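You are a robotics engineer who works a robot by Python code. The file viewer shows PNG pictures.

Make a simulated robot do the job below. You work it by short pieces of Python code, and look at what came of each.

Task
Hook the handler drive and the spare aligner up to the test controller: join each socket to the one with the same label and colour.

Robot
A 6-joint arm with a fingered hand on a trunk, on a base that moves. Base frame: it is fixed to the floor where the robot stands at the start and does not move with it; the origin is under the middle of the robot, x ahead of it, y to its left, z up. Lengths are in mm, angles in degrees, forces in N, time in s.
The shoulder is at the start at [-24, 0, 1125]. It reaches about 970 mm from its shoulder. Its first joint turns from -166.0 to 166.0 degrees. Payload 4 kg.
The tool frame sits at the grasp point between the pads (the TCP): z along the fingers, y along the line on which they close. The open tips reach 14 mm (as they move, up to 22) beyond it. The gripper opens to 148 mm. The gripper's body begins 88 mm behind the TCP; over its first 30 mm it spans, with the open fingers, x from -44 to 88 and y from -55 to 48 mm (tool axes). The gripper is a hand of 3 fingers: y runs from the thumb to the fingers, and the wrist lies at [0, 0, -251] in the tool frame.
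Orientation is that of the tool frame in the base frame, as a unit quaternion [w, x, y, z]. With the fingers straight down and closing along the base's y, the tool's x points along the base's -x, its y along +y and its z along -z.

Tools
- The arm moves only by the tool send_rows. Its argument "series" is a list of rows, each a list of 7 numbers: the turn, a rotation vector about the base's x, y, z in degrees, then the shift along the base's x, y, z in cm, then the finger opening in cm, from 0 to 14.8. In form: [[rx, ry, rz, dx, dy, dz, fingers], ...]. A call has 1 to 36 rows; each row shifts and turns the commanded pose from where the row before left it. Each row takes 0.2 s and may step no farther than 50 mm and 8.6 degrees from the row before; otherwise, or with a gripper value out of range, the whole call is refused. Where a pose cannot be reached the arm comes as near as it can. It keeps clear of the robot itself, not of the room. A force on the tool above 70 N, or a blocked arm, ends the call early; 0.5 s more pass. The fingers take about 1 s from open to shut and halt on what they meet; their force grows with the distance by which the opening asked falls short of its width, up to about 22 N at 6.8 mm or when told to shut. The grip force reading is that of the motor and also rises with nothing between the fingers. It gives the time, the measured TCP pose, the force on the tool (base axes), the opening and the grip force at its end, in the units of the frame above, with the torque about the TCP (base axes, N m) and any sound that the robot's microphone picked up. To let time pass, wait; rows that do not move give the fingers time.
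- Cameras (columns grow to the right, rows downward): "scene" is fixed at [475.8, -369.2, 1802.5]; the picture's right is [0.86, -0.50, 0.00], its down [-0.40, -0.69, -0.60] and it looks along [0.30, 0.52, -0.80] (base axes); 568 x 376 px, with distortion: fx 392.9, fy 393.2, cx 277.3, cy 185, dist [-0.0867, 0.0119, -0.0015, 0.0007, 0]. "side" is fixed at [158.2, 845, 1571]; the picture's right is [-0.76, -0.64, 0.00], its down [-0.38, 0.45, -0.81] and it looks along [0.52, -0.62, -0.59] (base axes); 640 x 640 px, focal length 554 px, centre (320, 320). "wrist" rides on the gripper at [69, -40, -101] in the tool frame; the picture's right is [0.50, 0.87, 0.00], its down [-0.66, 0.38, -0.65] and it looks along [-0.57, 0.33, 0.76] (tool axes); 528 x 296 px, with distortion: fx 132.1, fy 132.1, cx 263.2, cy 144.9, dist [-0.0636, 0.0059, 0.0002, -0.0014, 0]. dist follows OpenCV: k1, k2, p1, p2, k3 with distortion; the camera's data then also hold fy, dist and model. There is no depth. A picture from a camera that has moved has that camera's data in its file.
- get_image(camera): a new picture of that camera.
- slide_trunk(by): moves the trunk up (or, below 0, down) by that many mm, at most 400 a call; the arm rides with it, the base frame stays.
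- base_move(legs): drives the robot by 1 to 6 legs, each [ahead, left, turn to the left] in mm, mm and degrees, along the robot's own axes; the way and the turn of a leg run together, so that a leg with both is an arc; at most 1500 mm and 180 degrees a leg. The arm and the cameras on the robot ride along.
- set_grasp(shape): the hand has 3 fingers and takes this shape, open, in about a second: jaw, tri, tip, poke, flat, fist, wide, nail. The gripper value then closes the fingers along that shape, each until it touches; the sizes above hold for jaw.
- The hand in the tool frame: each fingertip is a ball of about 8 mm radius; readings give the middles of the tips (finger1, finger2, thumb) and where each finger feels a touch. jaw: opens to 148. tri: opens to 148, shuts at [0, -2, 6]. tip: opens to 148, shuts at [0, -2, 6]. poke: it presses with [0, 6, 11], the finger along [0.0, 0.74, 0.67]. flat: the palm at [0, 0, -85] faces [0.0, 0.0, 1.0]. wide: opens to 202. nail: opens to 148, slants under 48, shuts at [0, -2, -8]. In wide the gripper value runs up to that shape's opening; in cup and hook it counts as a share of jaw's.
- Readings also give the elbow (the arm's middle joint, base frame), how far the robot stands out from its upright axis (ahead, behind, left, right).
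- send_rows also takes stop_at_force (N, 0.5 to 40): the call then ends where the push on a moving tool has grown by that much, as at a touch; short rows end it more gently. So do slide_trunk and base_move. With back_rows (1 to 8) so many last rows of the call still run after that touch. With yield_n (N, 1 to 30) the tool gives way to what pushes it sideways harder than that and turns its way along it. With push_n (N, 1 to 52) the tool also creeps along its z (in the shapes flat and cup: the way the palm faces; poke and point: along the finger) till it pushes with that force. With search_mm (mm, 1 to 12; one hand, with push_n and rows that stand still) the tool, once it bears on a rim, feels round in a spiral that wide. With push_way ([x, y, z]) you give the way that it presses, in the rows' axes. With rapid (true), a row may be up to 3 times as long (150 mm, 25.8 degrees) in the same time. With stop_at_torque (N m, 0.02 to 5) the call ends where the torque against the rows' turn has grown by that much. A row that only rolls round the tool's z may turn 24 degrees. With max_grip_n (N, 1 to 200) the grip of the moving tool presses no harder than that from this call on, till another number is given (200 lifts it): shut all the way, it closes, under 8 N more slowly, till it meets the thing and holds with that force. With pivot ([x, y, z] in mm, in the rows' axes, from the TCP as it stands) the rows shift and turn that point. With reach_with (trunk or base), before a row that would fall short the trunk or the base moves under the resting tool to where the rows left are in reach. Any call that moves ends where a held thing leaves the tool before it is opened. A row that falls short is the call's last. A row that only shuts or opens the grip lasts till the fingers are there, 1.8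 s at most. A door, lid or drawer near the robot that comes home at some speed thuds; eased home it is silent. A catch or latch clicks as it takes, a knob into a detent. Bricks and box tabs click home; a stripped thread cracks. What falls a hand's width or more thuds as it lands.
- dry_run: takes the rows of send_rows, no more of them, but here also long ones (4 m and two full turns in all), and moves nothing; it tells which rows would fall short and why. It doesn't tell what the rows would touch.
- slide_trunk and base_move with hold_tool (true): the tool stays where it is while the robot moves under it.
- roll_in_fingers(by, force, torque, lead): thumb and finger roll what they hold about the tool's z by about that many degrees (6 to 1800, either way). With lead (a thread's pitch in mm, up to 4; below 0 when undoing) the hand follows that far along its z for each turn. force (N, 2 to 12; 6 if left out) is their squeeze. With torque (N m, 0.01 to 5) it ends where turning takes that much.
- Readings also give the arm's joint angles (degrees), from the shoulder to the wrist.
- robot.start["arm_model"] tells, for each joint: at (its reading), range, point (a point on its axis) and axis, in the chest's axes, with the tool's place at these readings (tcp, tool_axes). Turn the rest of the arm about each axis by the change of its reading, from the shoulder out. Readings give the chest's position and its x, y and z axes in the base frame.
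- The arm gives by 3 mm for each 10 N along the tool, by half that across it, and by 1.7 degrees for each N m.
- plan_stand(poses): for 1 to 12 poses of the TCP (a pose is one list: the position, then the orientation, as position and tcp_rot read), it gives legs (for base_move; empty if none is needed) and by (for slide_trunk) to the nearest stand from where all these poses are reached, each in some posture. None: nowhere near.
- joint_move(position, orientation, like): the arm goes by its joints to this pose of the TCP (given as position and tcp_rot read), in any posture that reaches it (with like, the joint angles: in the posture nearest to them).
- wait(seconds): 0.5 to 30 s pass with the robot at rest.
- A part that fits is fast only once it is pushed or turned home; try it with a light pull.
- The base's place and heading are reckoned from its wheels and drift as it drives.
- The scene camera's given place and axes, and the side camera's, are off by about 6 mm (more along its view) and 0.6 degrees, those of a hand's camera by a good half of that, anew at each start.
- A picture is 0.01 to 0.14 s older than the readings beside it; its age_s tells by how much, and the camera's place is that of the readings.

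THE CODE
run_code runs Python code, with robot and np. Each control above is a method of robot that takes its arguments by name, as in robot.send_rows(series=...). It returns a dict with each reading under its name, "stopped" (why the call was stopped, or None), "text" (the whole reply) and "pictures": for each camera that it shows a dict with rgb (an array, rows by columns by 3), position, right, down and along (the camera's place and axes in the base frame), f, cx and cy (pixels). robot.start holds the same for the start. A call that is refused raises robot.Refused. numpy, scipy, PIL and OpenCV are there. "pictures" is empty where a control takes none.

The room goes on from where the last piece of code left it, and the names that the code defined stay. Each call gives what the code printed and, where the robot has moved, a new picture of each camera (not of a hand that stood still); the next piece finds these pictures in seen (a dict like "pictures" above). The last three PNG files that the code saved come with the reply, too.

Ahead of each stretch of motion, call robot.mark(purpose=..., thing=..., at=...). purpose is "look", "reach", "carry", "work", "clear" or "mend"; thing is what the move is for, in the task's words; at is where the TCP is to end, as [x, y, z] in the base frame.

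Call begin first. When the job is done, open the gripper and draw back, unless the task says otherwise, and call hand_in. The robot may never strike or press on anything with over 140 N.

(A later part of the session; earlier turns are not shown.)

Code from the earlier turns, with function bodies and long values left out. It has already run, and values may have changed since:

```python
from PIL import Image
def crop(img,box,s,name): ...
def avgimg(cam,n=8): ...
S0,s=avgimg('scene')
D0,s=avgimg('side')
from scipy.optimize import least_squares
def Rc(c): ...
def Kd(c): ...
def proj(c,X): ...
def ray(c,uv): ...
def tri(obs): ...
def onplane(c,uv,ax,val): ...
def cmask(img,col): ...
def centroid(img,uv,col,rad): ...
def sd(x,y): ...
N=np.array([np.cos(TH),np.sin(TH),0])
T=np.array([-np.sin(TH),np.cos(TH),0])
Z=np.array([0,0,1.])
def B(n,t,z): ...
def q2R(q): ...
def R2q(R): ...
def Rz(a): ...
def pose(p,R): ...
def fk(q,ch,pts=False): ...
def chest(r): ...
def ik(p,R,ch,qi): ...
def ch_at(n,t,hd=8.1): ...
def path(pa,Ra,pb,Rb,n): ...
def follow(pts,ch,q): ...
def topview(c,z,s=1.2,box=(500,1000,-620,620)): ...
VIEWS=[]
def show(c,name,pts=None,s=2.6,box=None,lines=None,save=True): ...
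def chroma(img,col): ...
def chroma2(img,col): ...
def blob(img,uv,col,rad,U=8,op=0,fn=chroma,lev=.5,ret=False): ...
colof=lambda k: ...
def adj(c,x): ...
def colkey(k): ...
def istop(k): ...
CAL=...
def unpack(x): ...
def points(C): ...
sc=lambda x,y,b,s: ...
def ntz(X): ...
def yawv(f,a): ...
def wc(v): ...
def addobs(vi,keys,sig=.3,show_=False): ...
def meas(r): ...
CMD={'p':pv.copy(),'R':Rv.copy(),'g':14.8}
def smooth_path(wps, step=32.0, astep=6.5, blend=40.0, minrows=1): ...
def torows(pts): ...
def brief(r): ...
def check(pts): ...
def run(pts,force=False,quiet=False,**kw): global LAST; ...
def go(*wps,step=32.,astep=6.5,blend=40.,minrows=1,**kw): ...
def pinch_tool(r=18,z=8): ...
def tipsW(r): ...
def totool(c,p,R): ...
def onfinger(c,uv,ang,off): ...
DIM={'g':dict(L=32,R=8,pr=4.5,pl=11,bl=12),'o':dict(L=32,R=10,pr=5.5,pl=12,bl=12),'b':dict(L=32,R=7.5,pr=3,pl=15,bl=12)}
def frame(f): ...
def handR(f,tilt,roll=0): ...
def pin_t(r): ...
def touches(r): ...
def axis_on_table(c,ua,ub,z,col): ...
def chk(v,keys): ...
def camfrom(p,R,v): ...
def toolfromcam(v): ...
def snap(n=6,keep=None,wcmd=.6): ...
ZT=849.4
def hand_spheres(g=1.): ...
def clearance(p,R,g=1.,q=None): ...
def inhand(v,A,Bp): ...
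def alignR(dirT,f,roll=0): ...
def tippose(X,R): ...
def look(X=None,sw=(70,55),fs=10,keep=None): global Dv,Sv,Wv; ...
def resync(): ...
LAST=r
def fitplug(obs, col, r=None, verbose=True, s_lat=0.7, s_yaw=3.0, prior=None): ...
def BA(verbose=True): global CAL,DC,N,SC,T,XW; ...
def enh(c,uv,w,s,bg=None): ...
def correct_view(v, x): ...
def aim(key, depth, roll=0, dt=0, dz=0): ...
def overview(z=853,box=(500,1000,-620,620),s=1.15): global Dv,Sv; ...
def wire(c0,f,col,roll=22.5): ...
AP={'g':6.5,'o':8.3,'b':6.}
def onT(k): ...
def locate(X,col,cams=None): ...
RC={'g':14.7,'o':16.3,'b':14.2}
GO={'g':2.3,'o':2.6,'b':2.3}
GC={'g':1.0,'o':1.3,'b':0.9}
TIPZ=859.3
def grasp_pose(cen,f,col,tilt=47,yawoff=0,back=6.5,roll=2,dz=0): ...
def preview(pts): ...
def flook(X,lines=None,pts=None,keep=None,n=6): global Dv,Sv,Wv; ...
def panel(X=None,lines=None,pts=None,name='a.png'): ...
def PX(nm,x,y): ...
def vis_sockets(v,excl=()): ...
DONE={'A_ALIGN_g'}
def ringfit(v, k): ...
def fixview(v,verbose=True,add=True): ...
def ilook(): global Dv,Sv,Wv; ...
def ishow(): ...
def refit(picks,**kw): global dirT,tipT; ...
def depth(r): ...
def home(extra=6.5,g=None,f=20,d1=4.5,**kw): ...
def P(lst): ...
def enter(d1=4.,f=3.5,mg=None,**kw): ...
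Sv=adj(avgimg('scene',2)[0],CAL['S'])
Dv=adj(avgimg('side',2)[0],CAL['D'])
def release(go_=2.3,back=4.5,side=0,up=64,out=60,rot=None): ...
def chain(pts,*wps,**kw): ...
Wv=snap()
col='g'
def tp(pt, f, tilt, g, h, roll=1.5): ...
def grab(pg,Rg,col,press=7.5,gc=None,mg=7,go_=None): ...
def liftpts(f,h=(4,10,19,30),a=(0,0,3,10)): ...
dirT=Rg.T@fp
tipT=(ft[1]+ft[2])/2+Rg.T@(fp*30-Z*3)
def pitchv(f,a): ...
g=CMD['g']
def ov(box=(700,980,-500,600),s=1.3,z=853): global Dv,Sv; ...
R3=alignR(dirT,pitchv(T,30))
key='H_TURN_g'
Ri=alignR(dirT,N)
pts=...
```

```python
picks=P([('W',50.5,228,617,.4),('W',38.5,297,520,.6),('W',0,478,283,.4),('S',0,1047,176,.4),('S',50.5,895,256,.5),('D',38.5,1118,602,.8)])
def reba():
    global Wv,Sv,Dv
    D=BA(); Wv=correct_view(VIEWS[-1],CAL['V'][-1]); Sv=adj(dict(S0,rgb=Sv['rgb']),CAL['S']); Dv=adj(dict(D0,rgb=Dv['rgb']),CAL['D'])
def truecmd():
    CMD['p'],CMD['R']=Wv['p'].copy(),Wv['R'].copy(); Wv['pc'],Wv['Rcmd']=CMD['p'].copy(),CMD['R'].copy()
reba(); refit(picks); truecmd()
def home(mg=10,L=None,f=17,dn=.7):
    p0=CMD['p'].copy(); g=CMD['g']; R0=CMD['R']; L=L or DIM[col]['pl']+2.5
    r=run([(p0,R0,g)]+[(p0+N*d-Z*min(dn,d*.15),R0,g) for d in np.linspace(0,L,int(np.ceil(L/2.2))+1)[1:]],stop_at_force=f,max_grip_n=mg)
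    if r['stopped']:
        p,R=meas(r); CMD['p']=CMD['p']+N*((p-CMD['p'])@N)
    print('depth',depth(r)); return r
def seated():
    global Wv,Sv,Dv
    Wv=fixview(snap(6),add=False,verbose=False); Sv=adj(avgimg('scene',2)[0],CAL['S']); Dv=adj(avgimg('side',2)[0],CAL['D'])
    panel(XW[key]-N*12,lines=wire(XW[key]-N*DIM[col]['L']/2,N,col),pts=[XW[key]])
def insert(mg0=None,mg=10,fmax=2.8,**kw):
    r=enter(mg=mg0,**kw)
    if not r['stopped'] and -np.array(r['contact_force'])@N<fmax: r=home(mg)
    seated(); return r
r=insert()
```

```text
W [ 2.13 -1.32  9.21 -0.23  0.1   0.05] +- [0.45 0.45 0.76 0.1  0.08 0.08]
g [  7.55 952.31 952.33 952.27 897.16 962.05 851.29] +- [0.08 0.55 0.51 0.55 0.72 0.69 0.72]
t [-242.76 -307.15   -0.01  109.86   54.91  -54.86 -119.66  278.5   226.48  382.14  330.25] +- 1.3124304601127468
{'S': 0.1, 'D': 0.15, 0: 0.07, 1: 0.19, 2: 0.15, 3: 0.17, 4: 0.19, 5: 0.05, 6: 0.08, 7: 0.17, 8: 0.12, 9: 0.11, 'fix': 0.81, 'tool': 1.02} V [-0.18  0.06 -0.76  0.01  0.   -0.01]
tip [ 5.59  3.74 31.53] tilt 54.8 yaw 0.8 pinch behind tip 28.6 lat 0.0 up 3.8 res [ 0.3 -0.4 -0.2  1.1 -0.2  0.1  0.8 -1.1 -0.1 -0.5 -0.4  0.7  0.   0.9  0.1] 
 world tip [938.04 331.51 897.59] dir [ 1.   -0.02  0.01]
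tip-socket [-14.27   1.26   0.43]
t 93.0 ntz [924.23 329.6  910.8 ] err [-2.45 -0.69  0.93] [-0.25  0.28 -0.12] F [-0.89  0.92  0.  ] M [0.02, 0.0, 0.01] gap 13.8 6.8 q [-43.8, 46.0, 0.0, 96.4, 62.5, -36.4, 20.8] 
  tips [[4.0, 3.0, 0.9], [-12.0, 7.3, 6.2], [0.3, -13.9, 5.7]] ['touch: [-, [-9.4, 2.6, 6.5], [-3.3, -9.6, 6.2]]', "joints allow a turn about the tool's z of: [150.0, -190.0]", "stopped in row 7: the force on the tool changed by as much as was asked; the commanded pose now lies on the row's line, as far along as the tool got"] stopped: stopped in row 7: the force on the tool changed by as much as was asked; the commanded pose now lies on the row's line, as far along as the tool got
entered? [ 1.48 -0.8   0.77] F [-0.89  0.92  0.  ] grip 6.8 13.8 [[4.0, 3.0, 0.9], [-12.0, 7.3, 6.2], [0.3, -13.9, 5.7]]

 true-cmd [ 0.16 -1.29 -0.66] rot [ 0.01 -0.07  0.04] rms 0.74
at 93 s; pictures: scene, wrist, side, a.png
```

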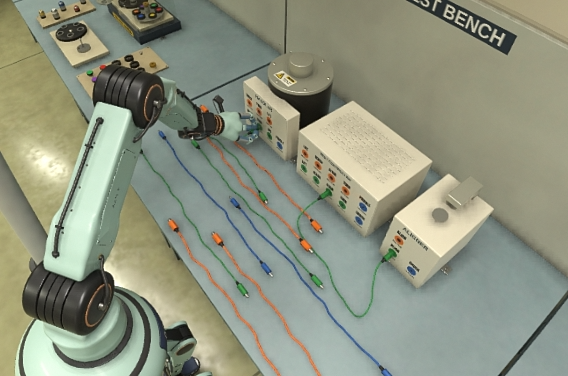

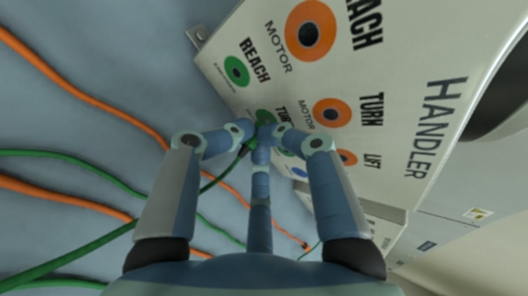

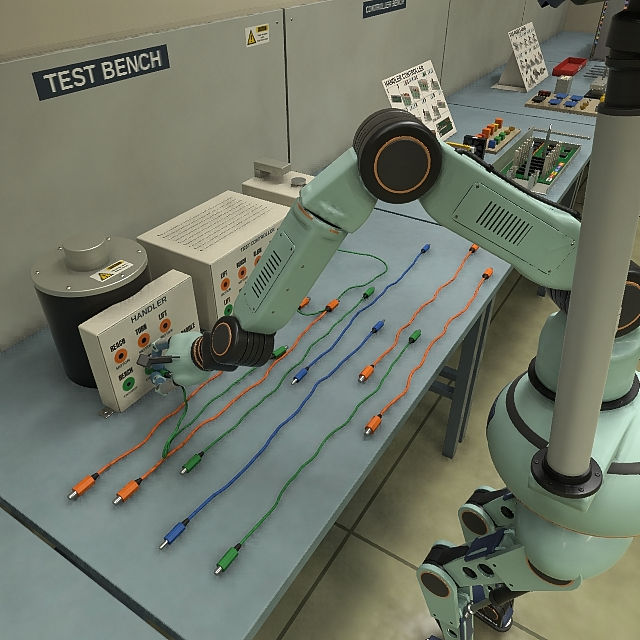

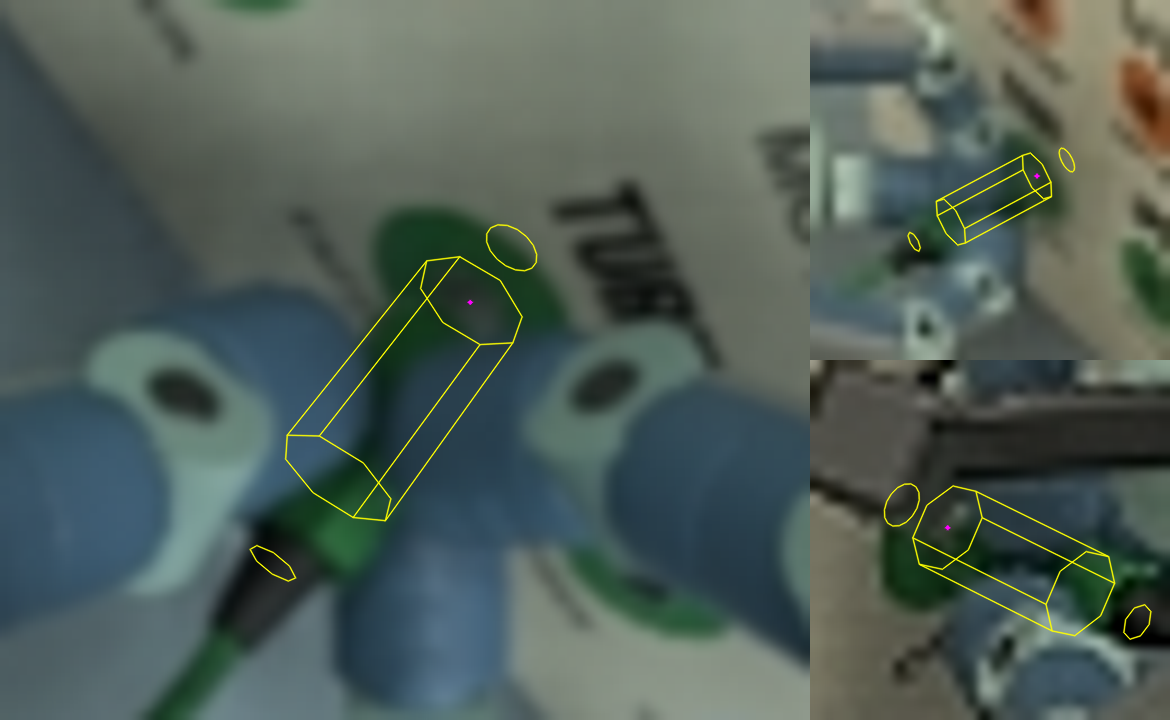

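```python
print(ntz(Wv['p']+Wv['R']@tipT-XW[key]))
truecmd(); g=CMD['g']
r=run([aim(key,d)+(g,) for d in (1,1.5,3,4.5,4.5)],stop_at_force=4.5)
if r['stopped']:
    p,R=meas(r); CMD['p']=CMD['p']+N*((p-CMD['p'])@N)
print(depth(r)); Wv=fixview(snap(6),add=False,verbose=False); Sv=adj(avgimg('scene',2)[0],CAL['S']); Dv=adj(avgimg('side',2)[0],CAL['D']); ishow()
```

```text
[ 1.66 -1.29 -0.77]
t 94.6 ntz [926.06 331.98 910.9 ] err [-1.13  1.69  1.03] [-0.29  0.37 -0.13] F [-1.55 -1.01 -0.2 ] M [0.03, 0.07, -0.03] gap 13.7 6.5 q [-43.9, 46.1, 0.0, 95.9, 63.1, -36.3, 20.2] 
  tips [[4.0, 3.0, 0.9], [-12.0, 7.3, 6.2], [-0.5, -14.0, 5.8]] ['touch: [-, [-9.6, 2.5, 6.8], [-3.4, -9.6, 5.4]]', "joints allow a turn about the tool's z of: [150.0, -190.0]", "stopped in row 5: the force on the tool changed by as much as was asked; the commanded pose now lies on the row's line, as far along as the tool got"] stopped: stopped in row 5: the force on the tool changed by as much as was asked; the commanded pose now lies on the row's line, as far along as the tool got
[3.28 1.58 0.82]

 true-cmd [-0.51  0.19  0.19] rot [ 0.01 -0.06  0.02] rms 1.1
tip-socket [2.81 0.17 0.08] dir [ 1. -0. -0.]
at 95 s; pictures: scene, wrist, side, a.png, b.png
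```

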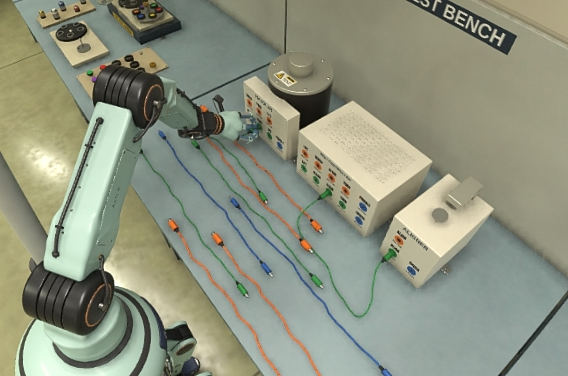

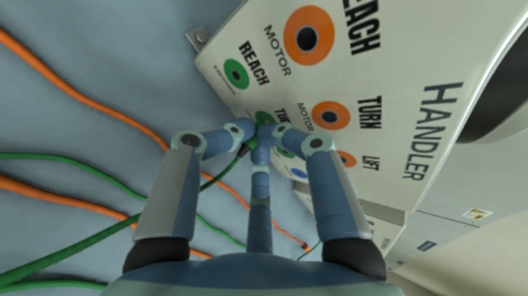

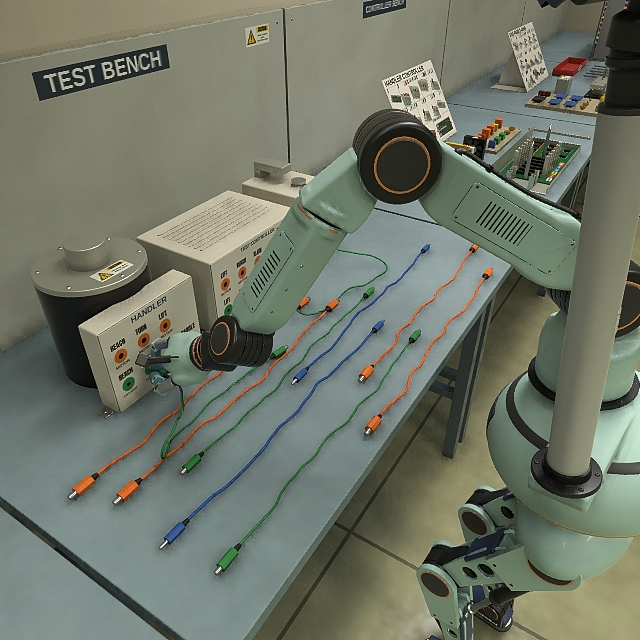

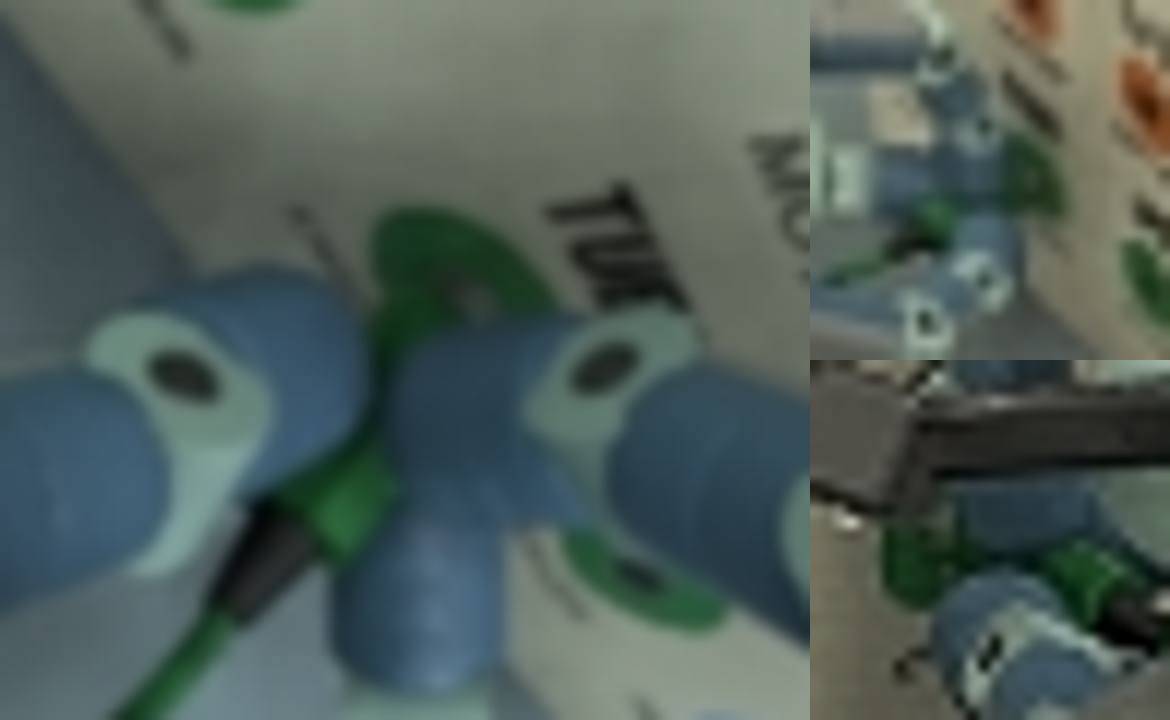

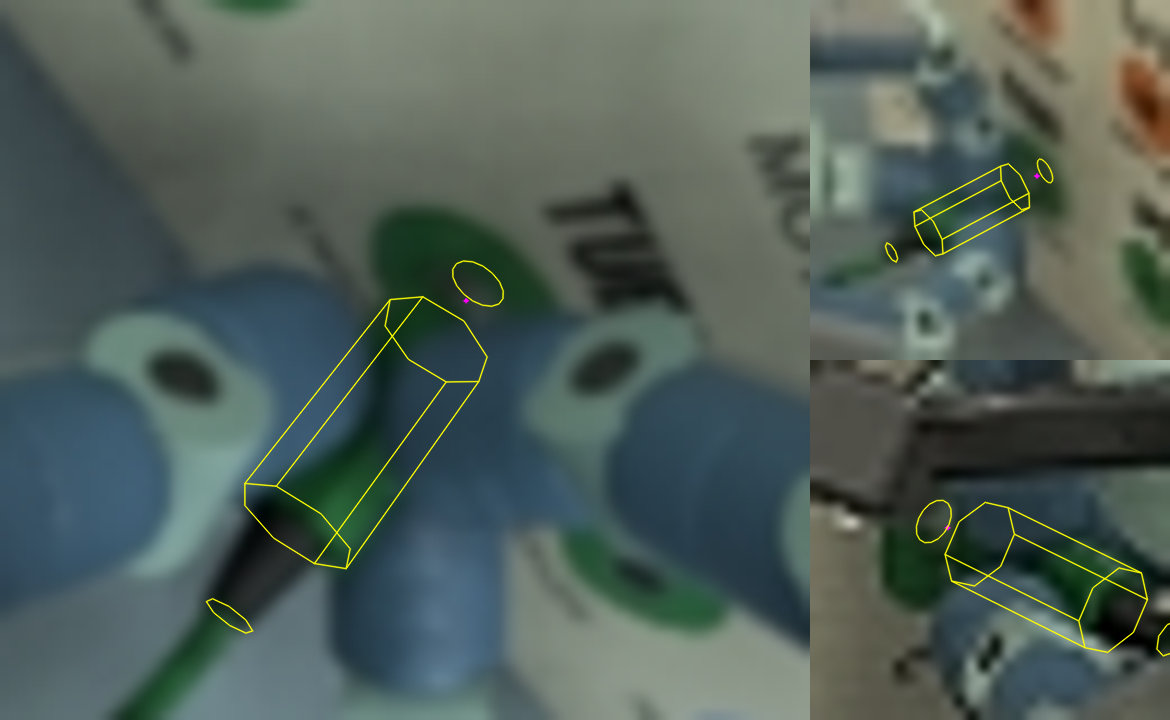

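```python
robot.mark(purpose='work',thing='green TURN plug into handler TURN socket',at=list(map(float,CMD['p']+N*8)))
r=home(10); seated()
```

```text
t 96.4 ntz [932.83 332.8  910.9 ] err [-5.73  2.51  1.73] [-0.26  0.56 -0.02] F [-12.3    0.02   3.4 ] M [0.0, 0.06, -0.01] gap 14.1 9.8 q [-43.4, 46.8, 0.0, 94.0, 64.2, -35.2, 18.3] 
  tips [[2.8, 1.4, -0.7], [-13.1, 5.6, 5.4], [-1.0, -14.7, 5.8]] ['touch: [[-1.4, 0.4, 7.7], [-10.1, 1.9, 5.8], [-3.5, -9.6, 6.3]]', "joints allow a turn about the tool's z of: [150.0, -190.0]"] stopped: None
depth [10.01  2.46  0.72]

 true-cmd [-5.22  1.21  0.61] rot [-0.03 -0.06 -0.03] rms 0.42
at 96 s; pictures: scene, wrist, side, a.png
```

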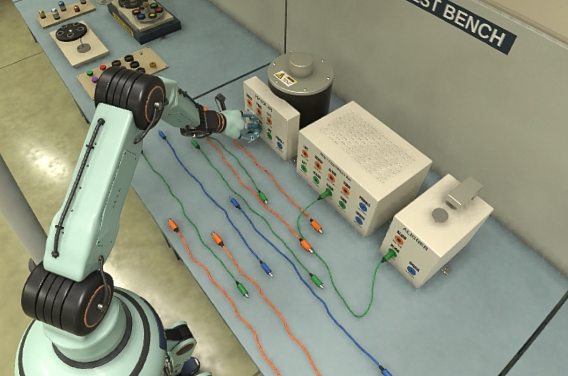

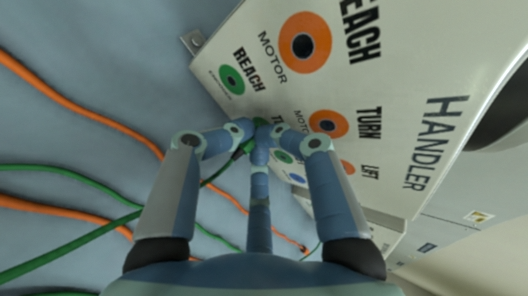

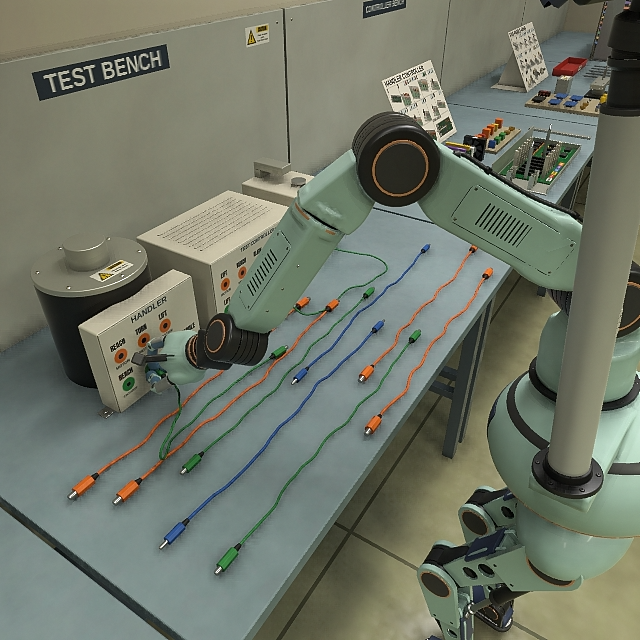

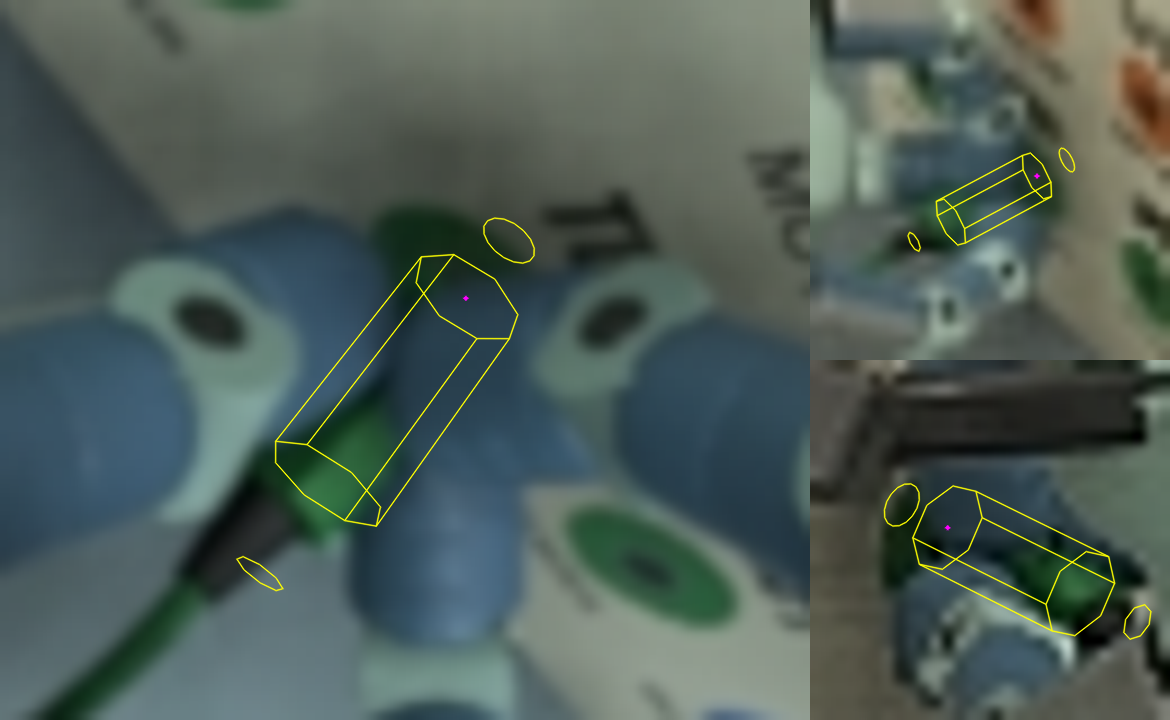

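```python
print(r['text'])
print('tips',ntz(tipsW(r)))
print(ntz(XW[key]))
panel(XW[key]-N*20)
```

```text
time: 96.4
position: [881.0, 452.5, 910.9]
tcp_rot: [0.087, 0.841, 0.293, 0.447]
contact_force: [-12.2, -1.6, 3.4]
torque: [0.0, 0.06, -0.01]
finger_gap: 14.1
grasp_force: 9.8
shape: jaw
fingertips: [[2.8, 1.4, -0.7], [-13.1, 5.6, 5.4], [-1.0, -14.7, 5.8]]
touch: [[-1.4, 0.4, 7.7], [-10.1, 1.9, 5.8], [-3.5, -9.6, 6.3]]
joint angles: [-43.4, 46.8, 0.0, 94.0, 64.2, -35.2, 18.3]
elbow: [538.2, 252.6, 1321.9]
joints allow a turn about the tool's z of: [150.0, -190.0]
trunk travel left (down, up): [-275.0, 42.0]
robot x, y, heading: [320.5, 43.7, 0.2]
stands out: [584.0, 279.0, 490.0, 260.0]
chest position: [260.6, 45.8, 1130.3]
chest axes: [[0.9913, 0.0055, -0.1311], [-0.0055, 1.0, 0.0002], [0.1311, 0.0005, 0.9914]]
tips [[934.08 333.01 913.84]
 [932.35 321.36 900.85]
 [932.55 344.99 900.81]]
[952.31 330.25 897.16]
at 96 s; pictures: a.png
```

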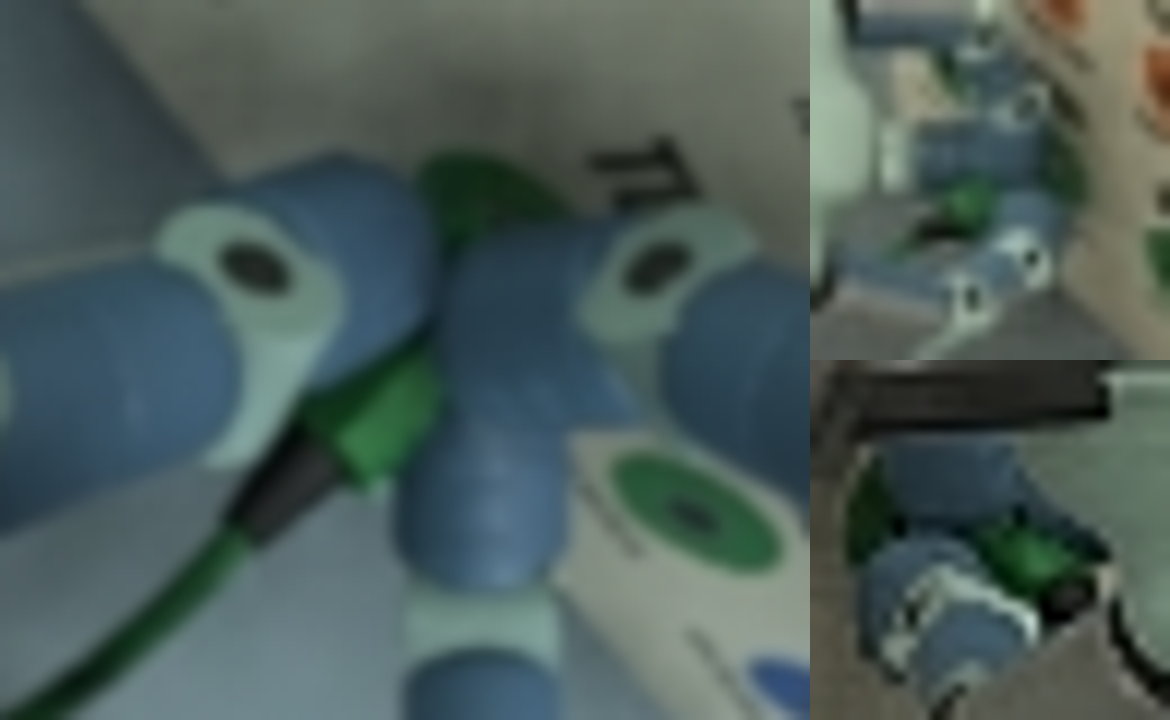

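```python
cams={'W':wc(Wv),'S':Sv,'D':Dv}
picks=P([('W',50.5,240,535,.3),('W',38.5,333,437,.4),('S',50.5,915,240,.5),('S',38.5,955,215,.7),('D',38.5,1050,580,.7)])
def res(x):
    tip=XW[key]+N*x[0]+T*x[3]+Z*x[4]; f=N+T*x[1]+Z*x[2]; f/=np.linalg.norm(f)
    out=[]
    for a,s,uv,sg in picks: out+=list((proj(cams[a],tip-f*s)[0]-uv)/sg)
    return np.r_[out,x[3]/.7,x[4]/.7]
s=least_squares(res,np.zeros(5)); print(s.x,s.fun.round(1))
print('true-meas',ntz(Wv['p']-meas(r)[0]))
tip=XW[key]+N*s.x[0]+T*s.x[3]+Z*s.x[4]; f=N+T*s.x[1]+Z*s.x[2]; f/=np.linalg.norm(f)
panel(XW[key]-N*20,lines=wire(tip-f*24.25,f,col),pts=[XW[key]],name='b.png')
```

```text
[ 5.21 -0.07  0.04 -0.01  0.5 ] [ 2.  -1.5 -2.6  2.2  0.1 -1.1 -0.1 -0.1  0.4  1.9 -0.   0.7]
true-meas [ 0.51 -1.31 -1.12]
at 96 s; pictures: b.png
```

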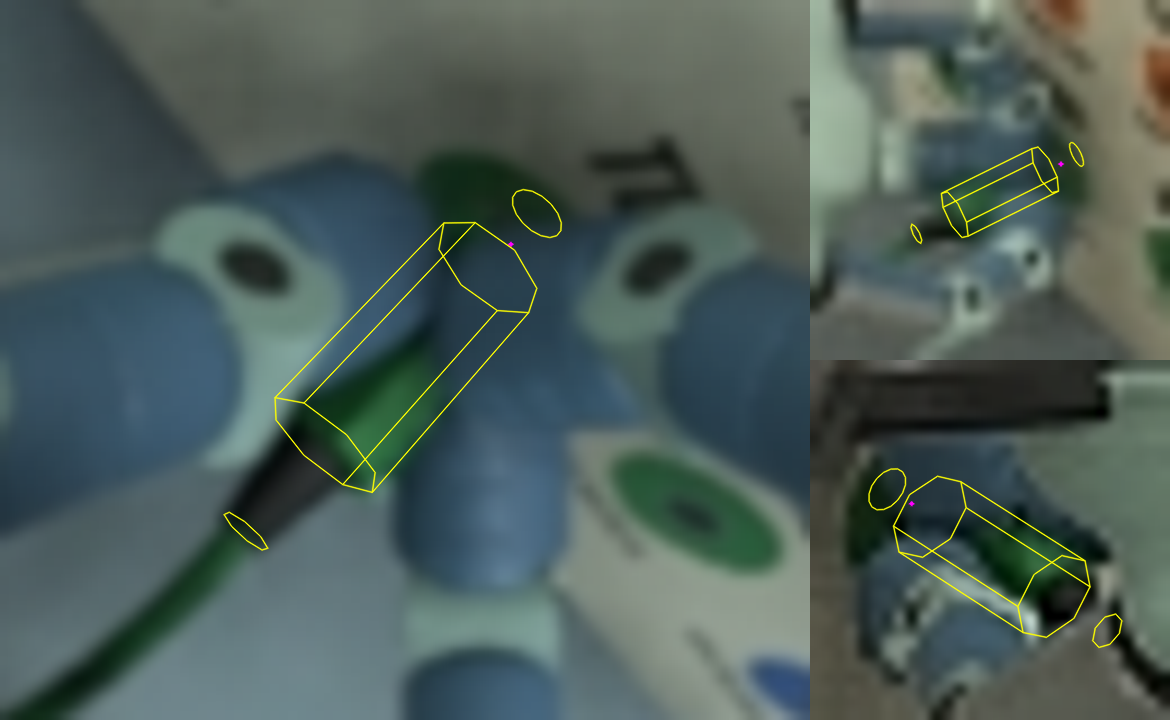

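```python
p0=CMD['p'].copy(); R0=CMD['R']; g=CMD['g']
robot.mark(purpose='work',thing='green TURN plug into handler TURN socket',at=list(map(float,p0-T*1.7+N*2)))
pts=[(p0-T*.8+Z*.2,R0,g),(p0-T*1.6+Z*.4,R0,g),(p0-T*1.8+Z*.4+N*1.5,R0,g),(p0-T*1.8+Z*.4+N*3.2,R0,g),(p0-T*1.8+Z*.4+N*5,R0,g)]
r=run(pts,stop_at_force=9,max_grip_n=13)
if r['stopped']:
    p,R=meas(r); CMD['p']=CMD['p']+N*((p-CMD['p'])@N)
print(depth(r)); print('tips',ntz(tipsW(r))); seated()
```

```text
t 97.9 ntz [938.99 330.57 913.3 ] err [-4.57  2.08  3.73] [-0.18  0.46 -0.11] F [-9.21  2.03  5.  ] M [0.02, 0.11, 0.01] gap 12.7 10.2 q [-42.9, 46.9, 0.0, 93.3, 64.3, -34.7, 17.8] 
  tips [[0.6, -0.4, -1.8], [-8.8, 6.4, 5.3], [-0.4, -13.1, 4.9]] ['touch: [-, [-9.1, 1.9, 9.8], [-4.5, -9.5, 6.2]]', "joints allow a turn about the tool's z of: [150.0, -190.0]", 'heard: snap'] stopped: None
[16.19  0.2   3.18]
tips [[937.7  331.2  914.61]
 [940.83 320.63 906.64]
 [938.8  341.7  904.82]]

 true-cmd [-4.14  1.24  1.9 ] rot [ 0.01 -0.1  -0.01] rms 0.59
at 98 s; pictures: scene, wrist, side, a.png
```

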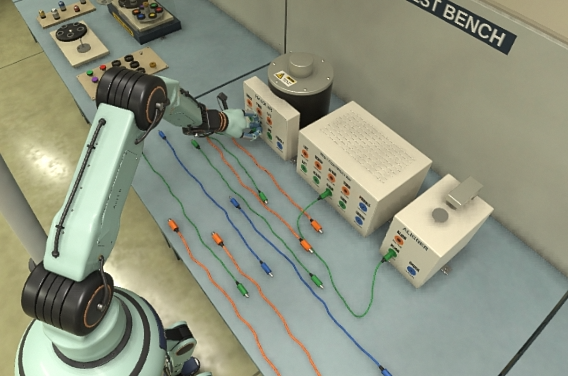

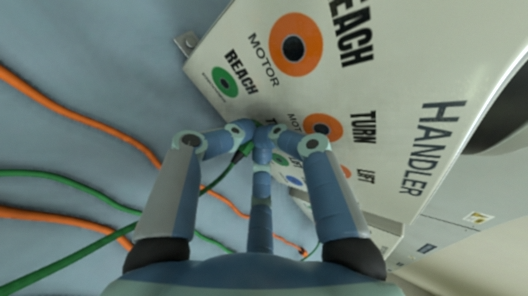

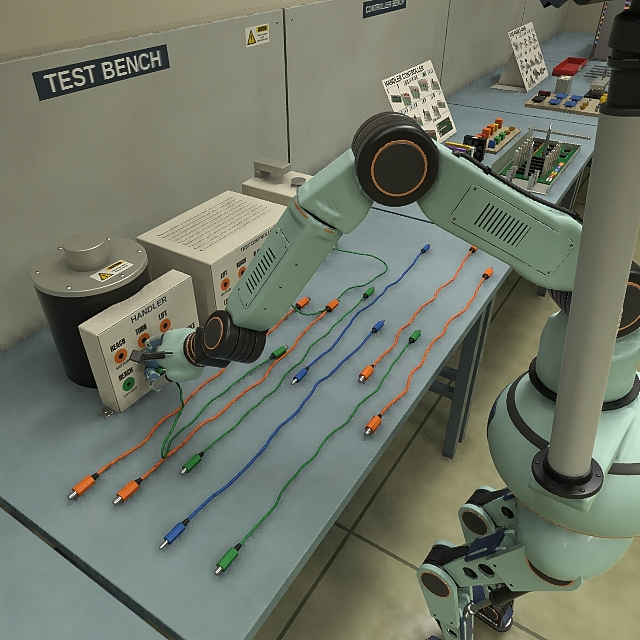

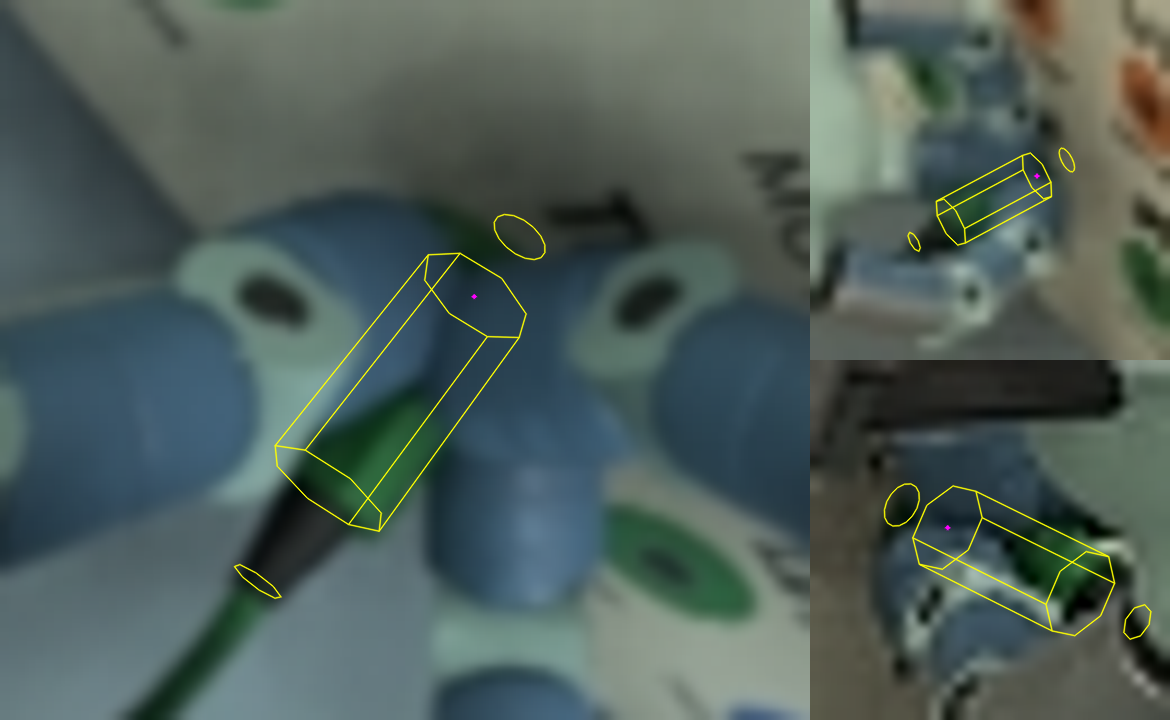

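```python
DONE.add(key)
```

```text
at 98 s; pictures: none, as the robot has not moved
```

```python
ov((720,960,-60,300),s=3)
```

```text
at 98 s; pictures: c.png
```

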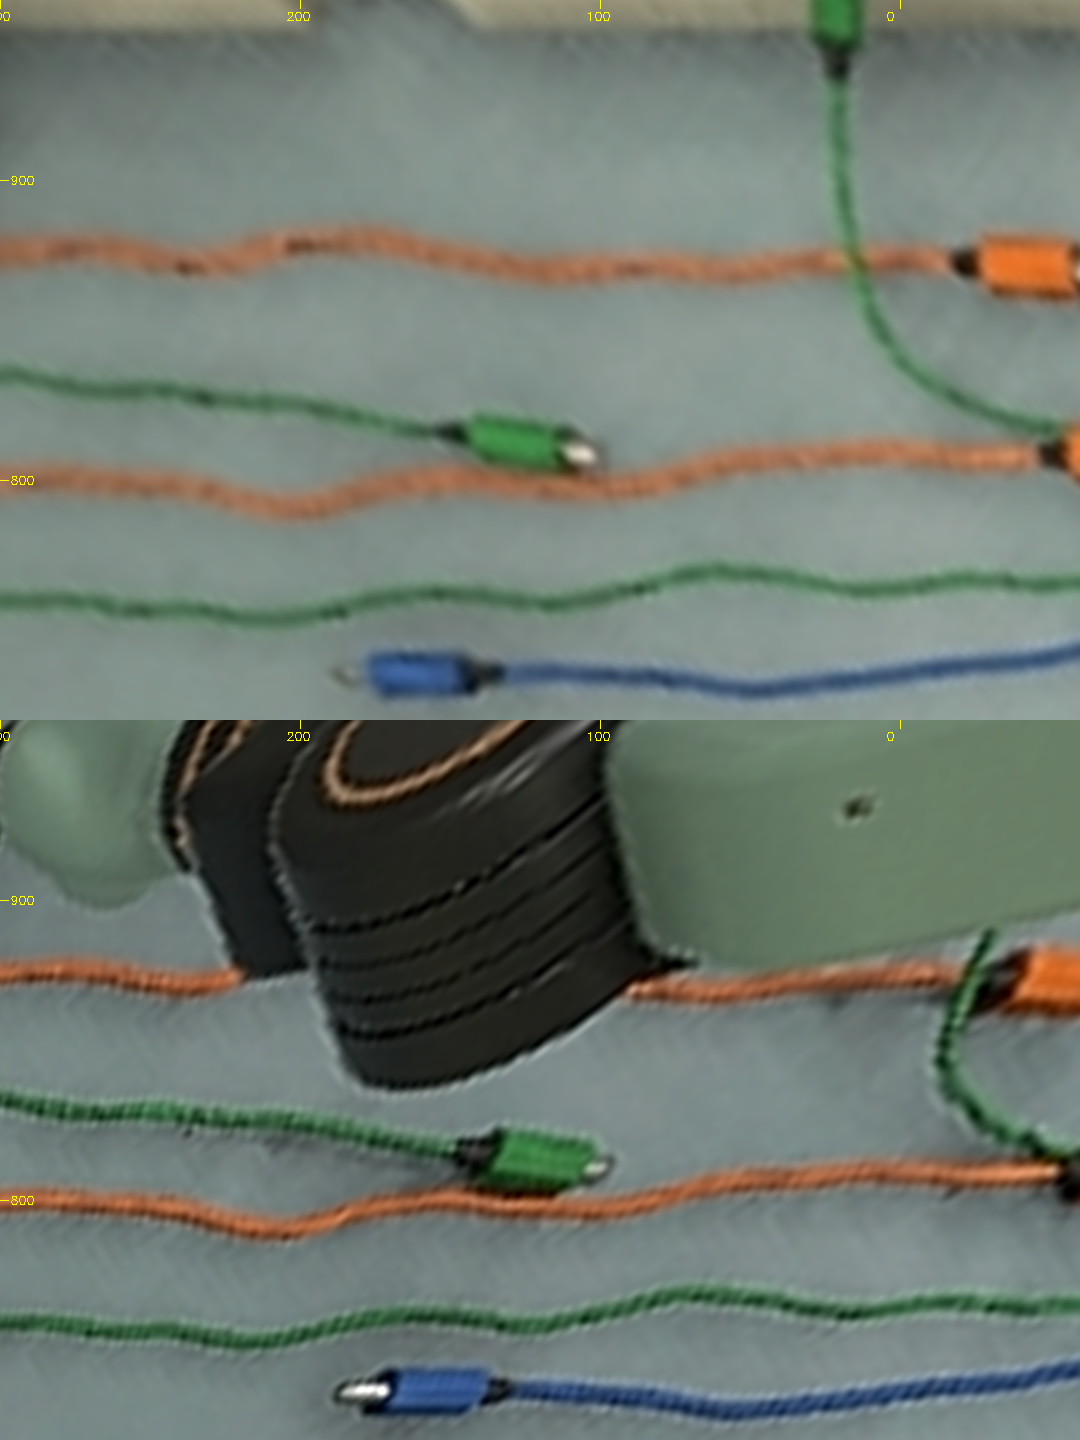

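```python
cen=B(811.5,125,ZT+AP['g']); fp=-T*.993-N*.115; fp/=np.linalg.norm(fp)
print(locate(cen,'g'), TIPZ, AP, RC, GO, GC)
land=B(834.5,84,0)
pts=release(go_=2.3)
hv=tp(land,fp,52,2.3,18)
R0=CMD['R']; p1=pts[-1][0]
mid=(B(835,280,965),handR(yawv(N,-28),52,1),2.3)
mid2=(B(828,150,935),handR(yawv(N,-75),52,1.5),2.3)
pts=preview(chain(pts,mid,mid2,hv))
print([ntz(p[0]).round(0).tolist() for p in pts])
```

```text
[811.66 126.47 856.7 ] [811.05 123.23 856.7 ] 
[787.91 230.39 855.9 ] 859.3 {'g': 6.5, 'o': 7.8, 'b': 6.0} {'g': 14.7, 'o': 16.3, 'b': 14.2} {'g': 2.3, 'o': 2.6, 'b': 2.3} {'g': 1.0, 'o': 1.3, 'b': 0.9}
rows 24 ok True dq 7 qmin [-52.  38.  72.  62. -83.  15.] qmax [-33.  57. 101. 134. -35.  26.] box (-10.5, 'H', 6) end ((15.2, 'C', 1), (17.9, 9)) table (17.9, 9)
Traceback (most recent call last):
  File "code83", line 9, in <module>
    pts=preview(chain(pts,mid,mid2,hv))
  File "code49", line 10, in preview
    assert min(c[0] for c in cl)[0]>3, 'too near a box'
           ^^^^^^^^^^^^^^^^^^^^^^^^^^
AssertionError: too near a box
at 98 s; pictures: none, as the robot has not moved
```

```python
pts=release(go_=2.3)
mid=(B(830,290,960),handR(yawv(N,-12),52,1),2.3)
mid2=(B(806,170,935),handR(yawv(N,-65),52,1.5),2.3)
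pts=chain(pts,mid,mid2,hv)
ok,Q,dq=check(pts)
for (p,R,g),q in zip(pts,Q): print(ntz(p).round(0),clearance(p,R,g,q))
```

```text
[939. 328. 910.] ((-9.0, 'H', 5), (41.9, 9))
[939. 328. 910.] ((-10.5, 'H', 6), (39.2, 9))
[937. 328. 911.] ((-9.1, 'H', 6), (40.2, 9))
[932. 328. 919.] ((-7.0, 'H', 5), (48.2, 9))
[921. 328. 936.] ((4.0, 'H', 5), (65.2, 9))
[913. 325. 938.] ((12.3, 'H', 5), (67.4, 9))
[890. 315. 944.] ((35.2, 'H', 5), (73.5, 9))
[865. 305. 951.] ((60.3, 'H', 5), (80.1, 9))
[840. 294. 957.] ((84.6, 'H', 5), (86.4, 9))
[828. 282. 958.] ((96.8, 'H', 5), (87.6, 9))
[826. 269. 956.] ((100.0, 'H', 5), (84.9, 9))
[823. 256. 953.] ((103.3, 'H', 5), (82.2, 9))
[821. 243. 950.] ((106.8, 'H', 5), (79.5, 9))
[818. 230. 948.] ((110.4, 'H', 5), (76.8, 9))
[816. 218. 945.] ((106.5, 'H', 1), (74.1, 9))
[813. 205. 942.] ((99.5, 'H', 1), (71.4, 9))
[810. 192. 940.] ((92.8, 'H', 1), (68.7, 9))
[808. 179. 937.] ((86.3, 'H', 1), (66.0, 9))
[808. 165. 932.] ((77.2, 'H', 1), (61.3, 9))
[813. 149. 924.] ((64.4, 'H', 1), (53.3, 9))
[818. 134. 916.] ((51.8, 'H', 1), (44.9, 9))
[823. 118. 907.] ((40.5, 'H', 1), (36.6, 9))
[828. 102. 899.] ((30.8, 'C', 1), (28.3, 9))
[832.  88. 891.] ((18.6, 'C', 1), (20.6, 9))
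[834.  83. 889.] ((15.2, 'C', 1), (17.9, 9))
at 98 s; pictures: none, as the robot has not moved
```

```python
def preview(pts,skip=0):
    ok,Q,dq=check(pts); cl=[clearance(p,R,g,q) for (p,R,g),q in zip(pts,Q)]
    print('rows',len(pts),'ok',ok,'dq',round(dq),'qmin',Q.min(0).round(0),'qmax',Q.max(0).round(0),'box',min(c[0] for c in cl[skip:]),'end',cl[-1],'table',min(c[1] for c in cl))
    assert min(c[0] for c in cl[skip:])[0]>3, 'too near a box'
    return pts
def release(go_=2.3,back=4.5,side=0,up=64,out=60,g1=None):
    p0=CMD['p']-N*back; R0=CMD['R'].copy(); g=CMD['g']; g1=g1 or max(g+.4,LAST['finger_gap']/10+.2)
    robot.mark(purpose='clear',thing='plug in '+key,at=list(map(float,p0-N*out+Z*up+T*side)))
    return [(p0,R0,g),(p0-N*3+Z*.5,R0,g1),(p0-N*9+Z*4,R0,g1),(p0-N*16+Z*13,R0,max(go_,g1+.3)),(p0-N*27+Z*28,R0,max(go_,g1+.3))]
land=B(832,84,0); hv=tp(land,fp,52,2.3,18)
pts=release(go_=2.3)
pts=preview(chain(pts,mid,mid2,hv),skip=4)
run(pts[:8],quiet=True)
robot.mark(purpose='reach',thing='green TURN lead, controller end',at=list(map(float,hv[0])))
r=run(pts[8:]); print(ntz(tipsW(r)))
flook(cen+fp*15,lines=wire(cen,fp,'g'),pts=[np.r_[x[:2],ZT] for x in tipsW(r)[1:]])
```

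```text
rows 25 ok True dq 5 qmin [-51.  35.  73.  62. -83.  20.] qmax [-33.  57. 110. 134. -35.  27.] box (13.0, 'H', 5) end ((17.7, 'C', 1), (17.9, 9)) table (17.9, 9)
t 103.6 ntz [833.67  84.78 888.7 ] err [2.11 2.01 0.03] [ 0.3   0.01 -0.07] F [0.25 0.37 0.4 ] M [0.01, 0.01, 0.0] gap 22.9 0.0 q [-33.1, 56.2, 0.0, 72.8, 134.0, -83.1, 26.5] 
  tips [[17.3, 9.9, 6.4], [-15.7, 9.8, 6.8], [-0.2, -20.0, 6.2]] ["joints allow a turn about the tool's z of: [140.0, -190.0]"] stopped: None
[[831.42  67.55 900.37]
 [817.74  86.7  877.24]
 [851.24  84.17 877.33]]
at 104 s; pictures: scene, wrist, side, a.png
```

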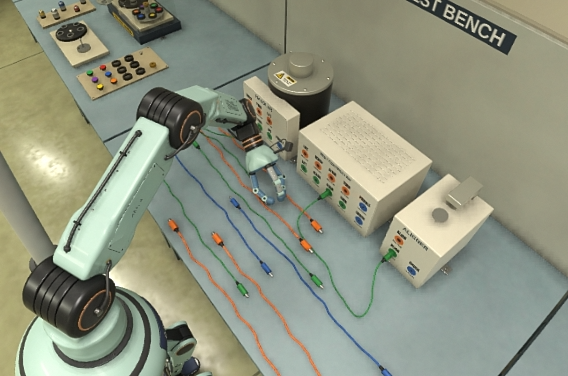

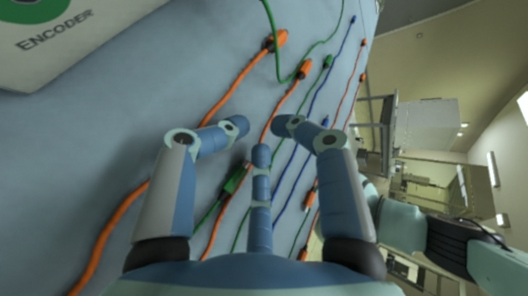

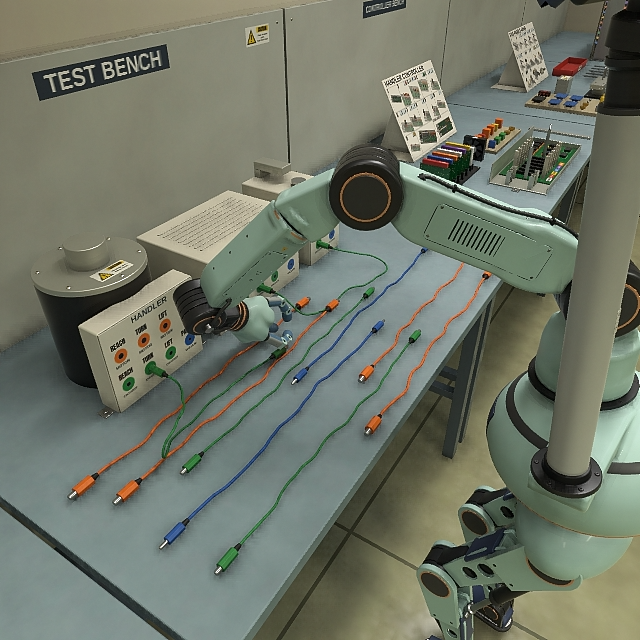

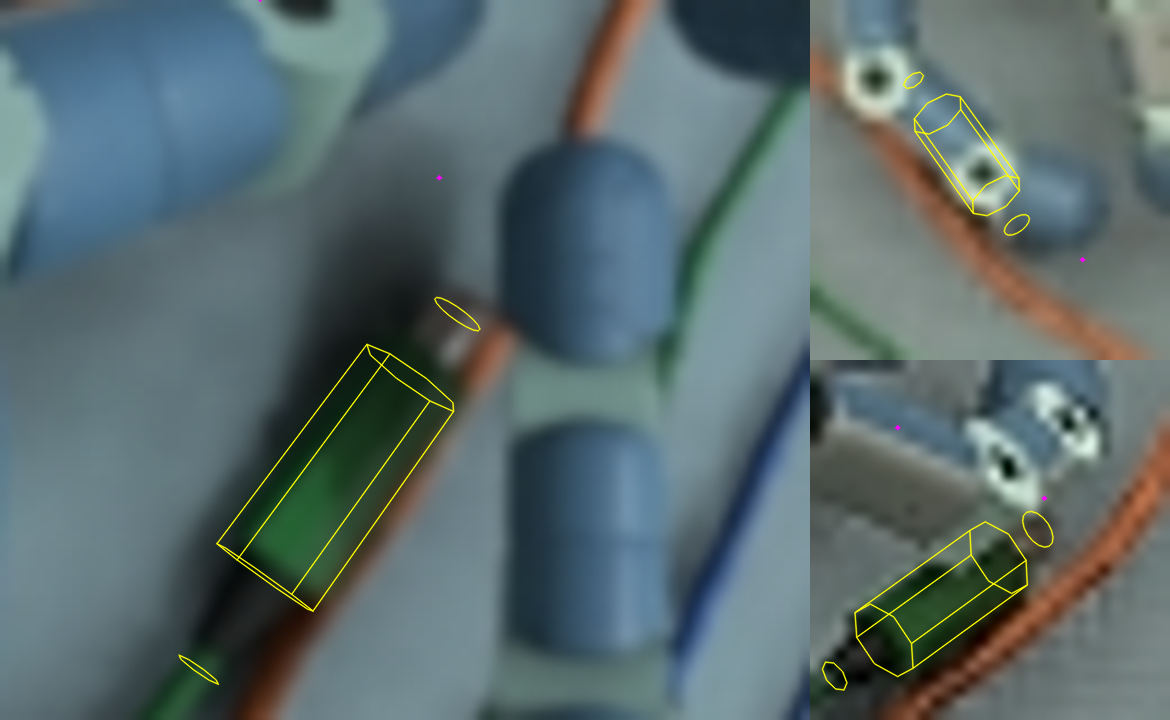

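```python
p,R=meas(r); CMD['p']=CMD['p']+(p-CMD['p'])*np.array([1,1,0])*.8
pg,Rg=grasp_pose(cen,fp,'g',tilt=52,back=5.5,roll=1.5)
gm=cen-fp*5.5
W=lambda n,t,tilt,g,h: tp(B(n,t,0),fp,tilt,g,h)
pts=[W(835,77,48,2.0,12),W(835.5,71,44,1.9,4),W(835,70,43,1.9,-.3),W(828,70,43,2.1,-.6),W(819,72,43,2.4,-.6),W(811,82,43,2.6,-.6),W(808,98,44,2.6,-.4),W(809.5,114,47,2.6,-.2),tp(gm+fp*3,fp,50,2.6,0),tp(gm,fp,52,2.6,0)]
preview(pts)
robot.mark(purpose='reach',thing='green TURN lead, controller end',at=list(map(float,pts[-1][0])))
r=run(pts); print(ntz(tipsW(r)))
flook(cen,lines=wire(cen,fp,'g'))
```

```text
rows 10 ok True dq 5 qmin [-37.  50.  71. 135. -85.  25.] qmax [-29.  59.  84. 137. -71.  30.] box (15.6, 'C', 1) end ((39.5, 'H', 1), (-0.2, 9)) table (-1.1, 9)
t 106.1 ntz [808.99 128.4  873.5 ] err [-2.63 -0.38  2.24] [0.37 0.17 0.03] F [0.03 0.2  1.8 ] M [-0.01, 0.05, 0.03] gap 25.8 0.1 q [-37.5, 58.4, 0.0, 71.9, 136.4, -84.4, 29.7] 
  tips [[17.6, 9.8, 6.0], [-19.9, 11.5, 6.6], [0.1, -20.8, 6.1]] ["joints allow a turn about the tool's z of: [140.0, -200.0]"] stopped: None
[[807.05 111.3  885.57]
 [789.75 132.59 859.94]
 [827.39 127.91 862.05]]
at 106 s; pictures: scene, wrist, side, a.png
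```

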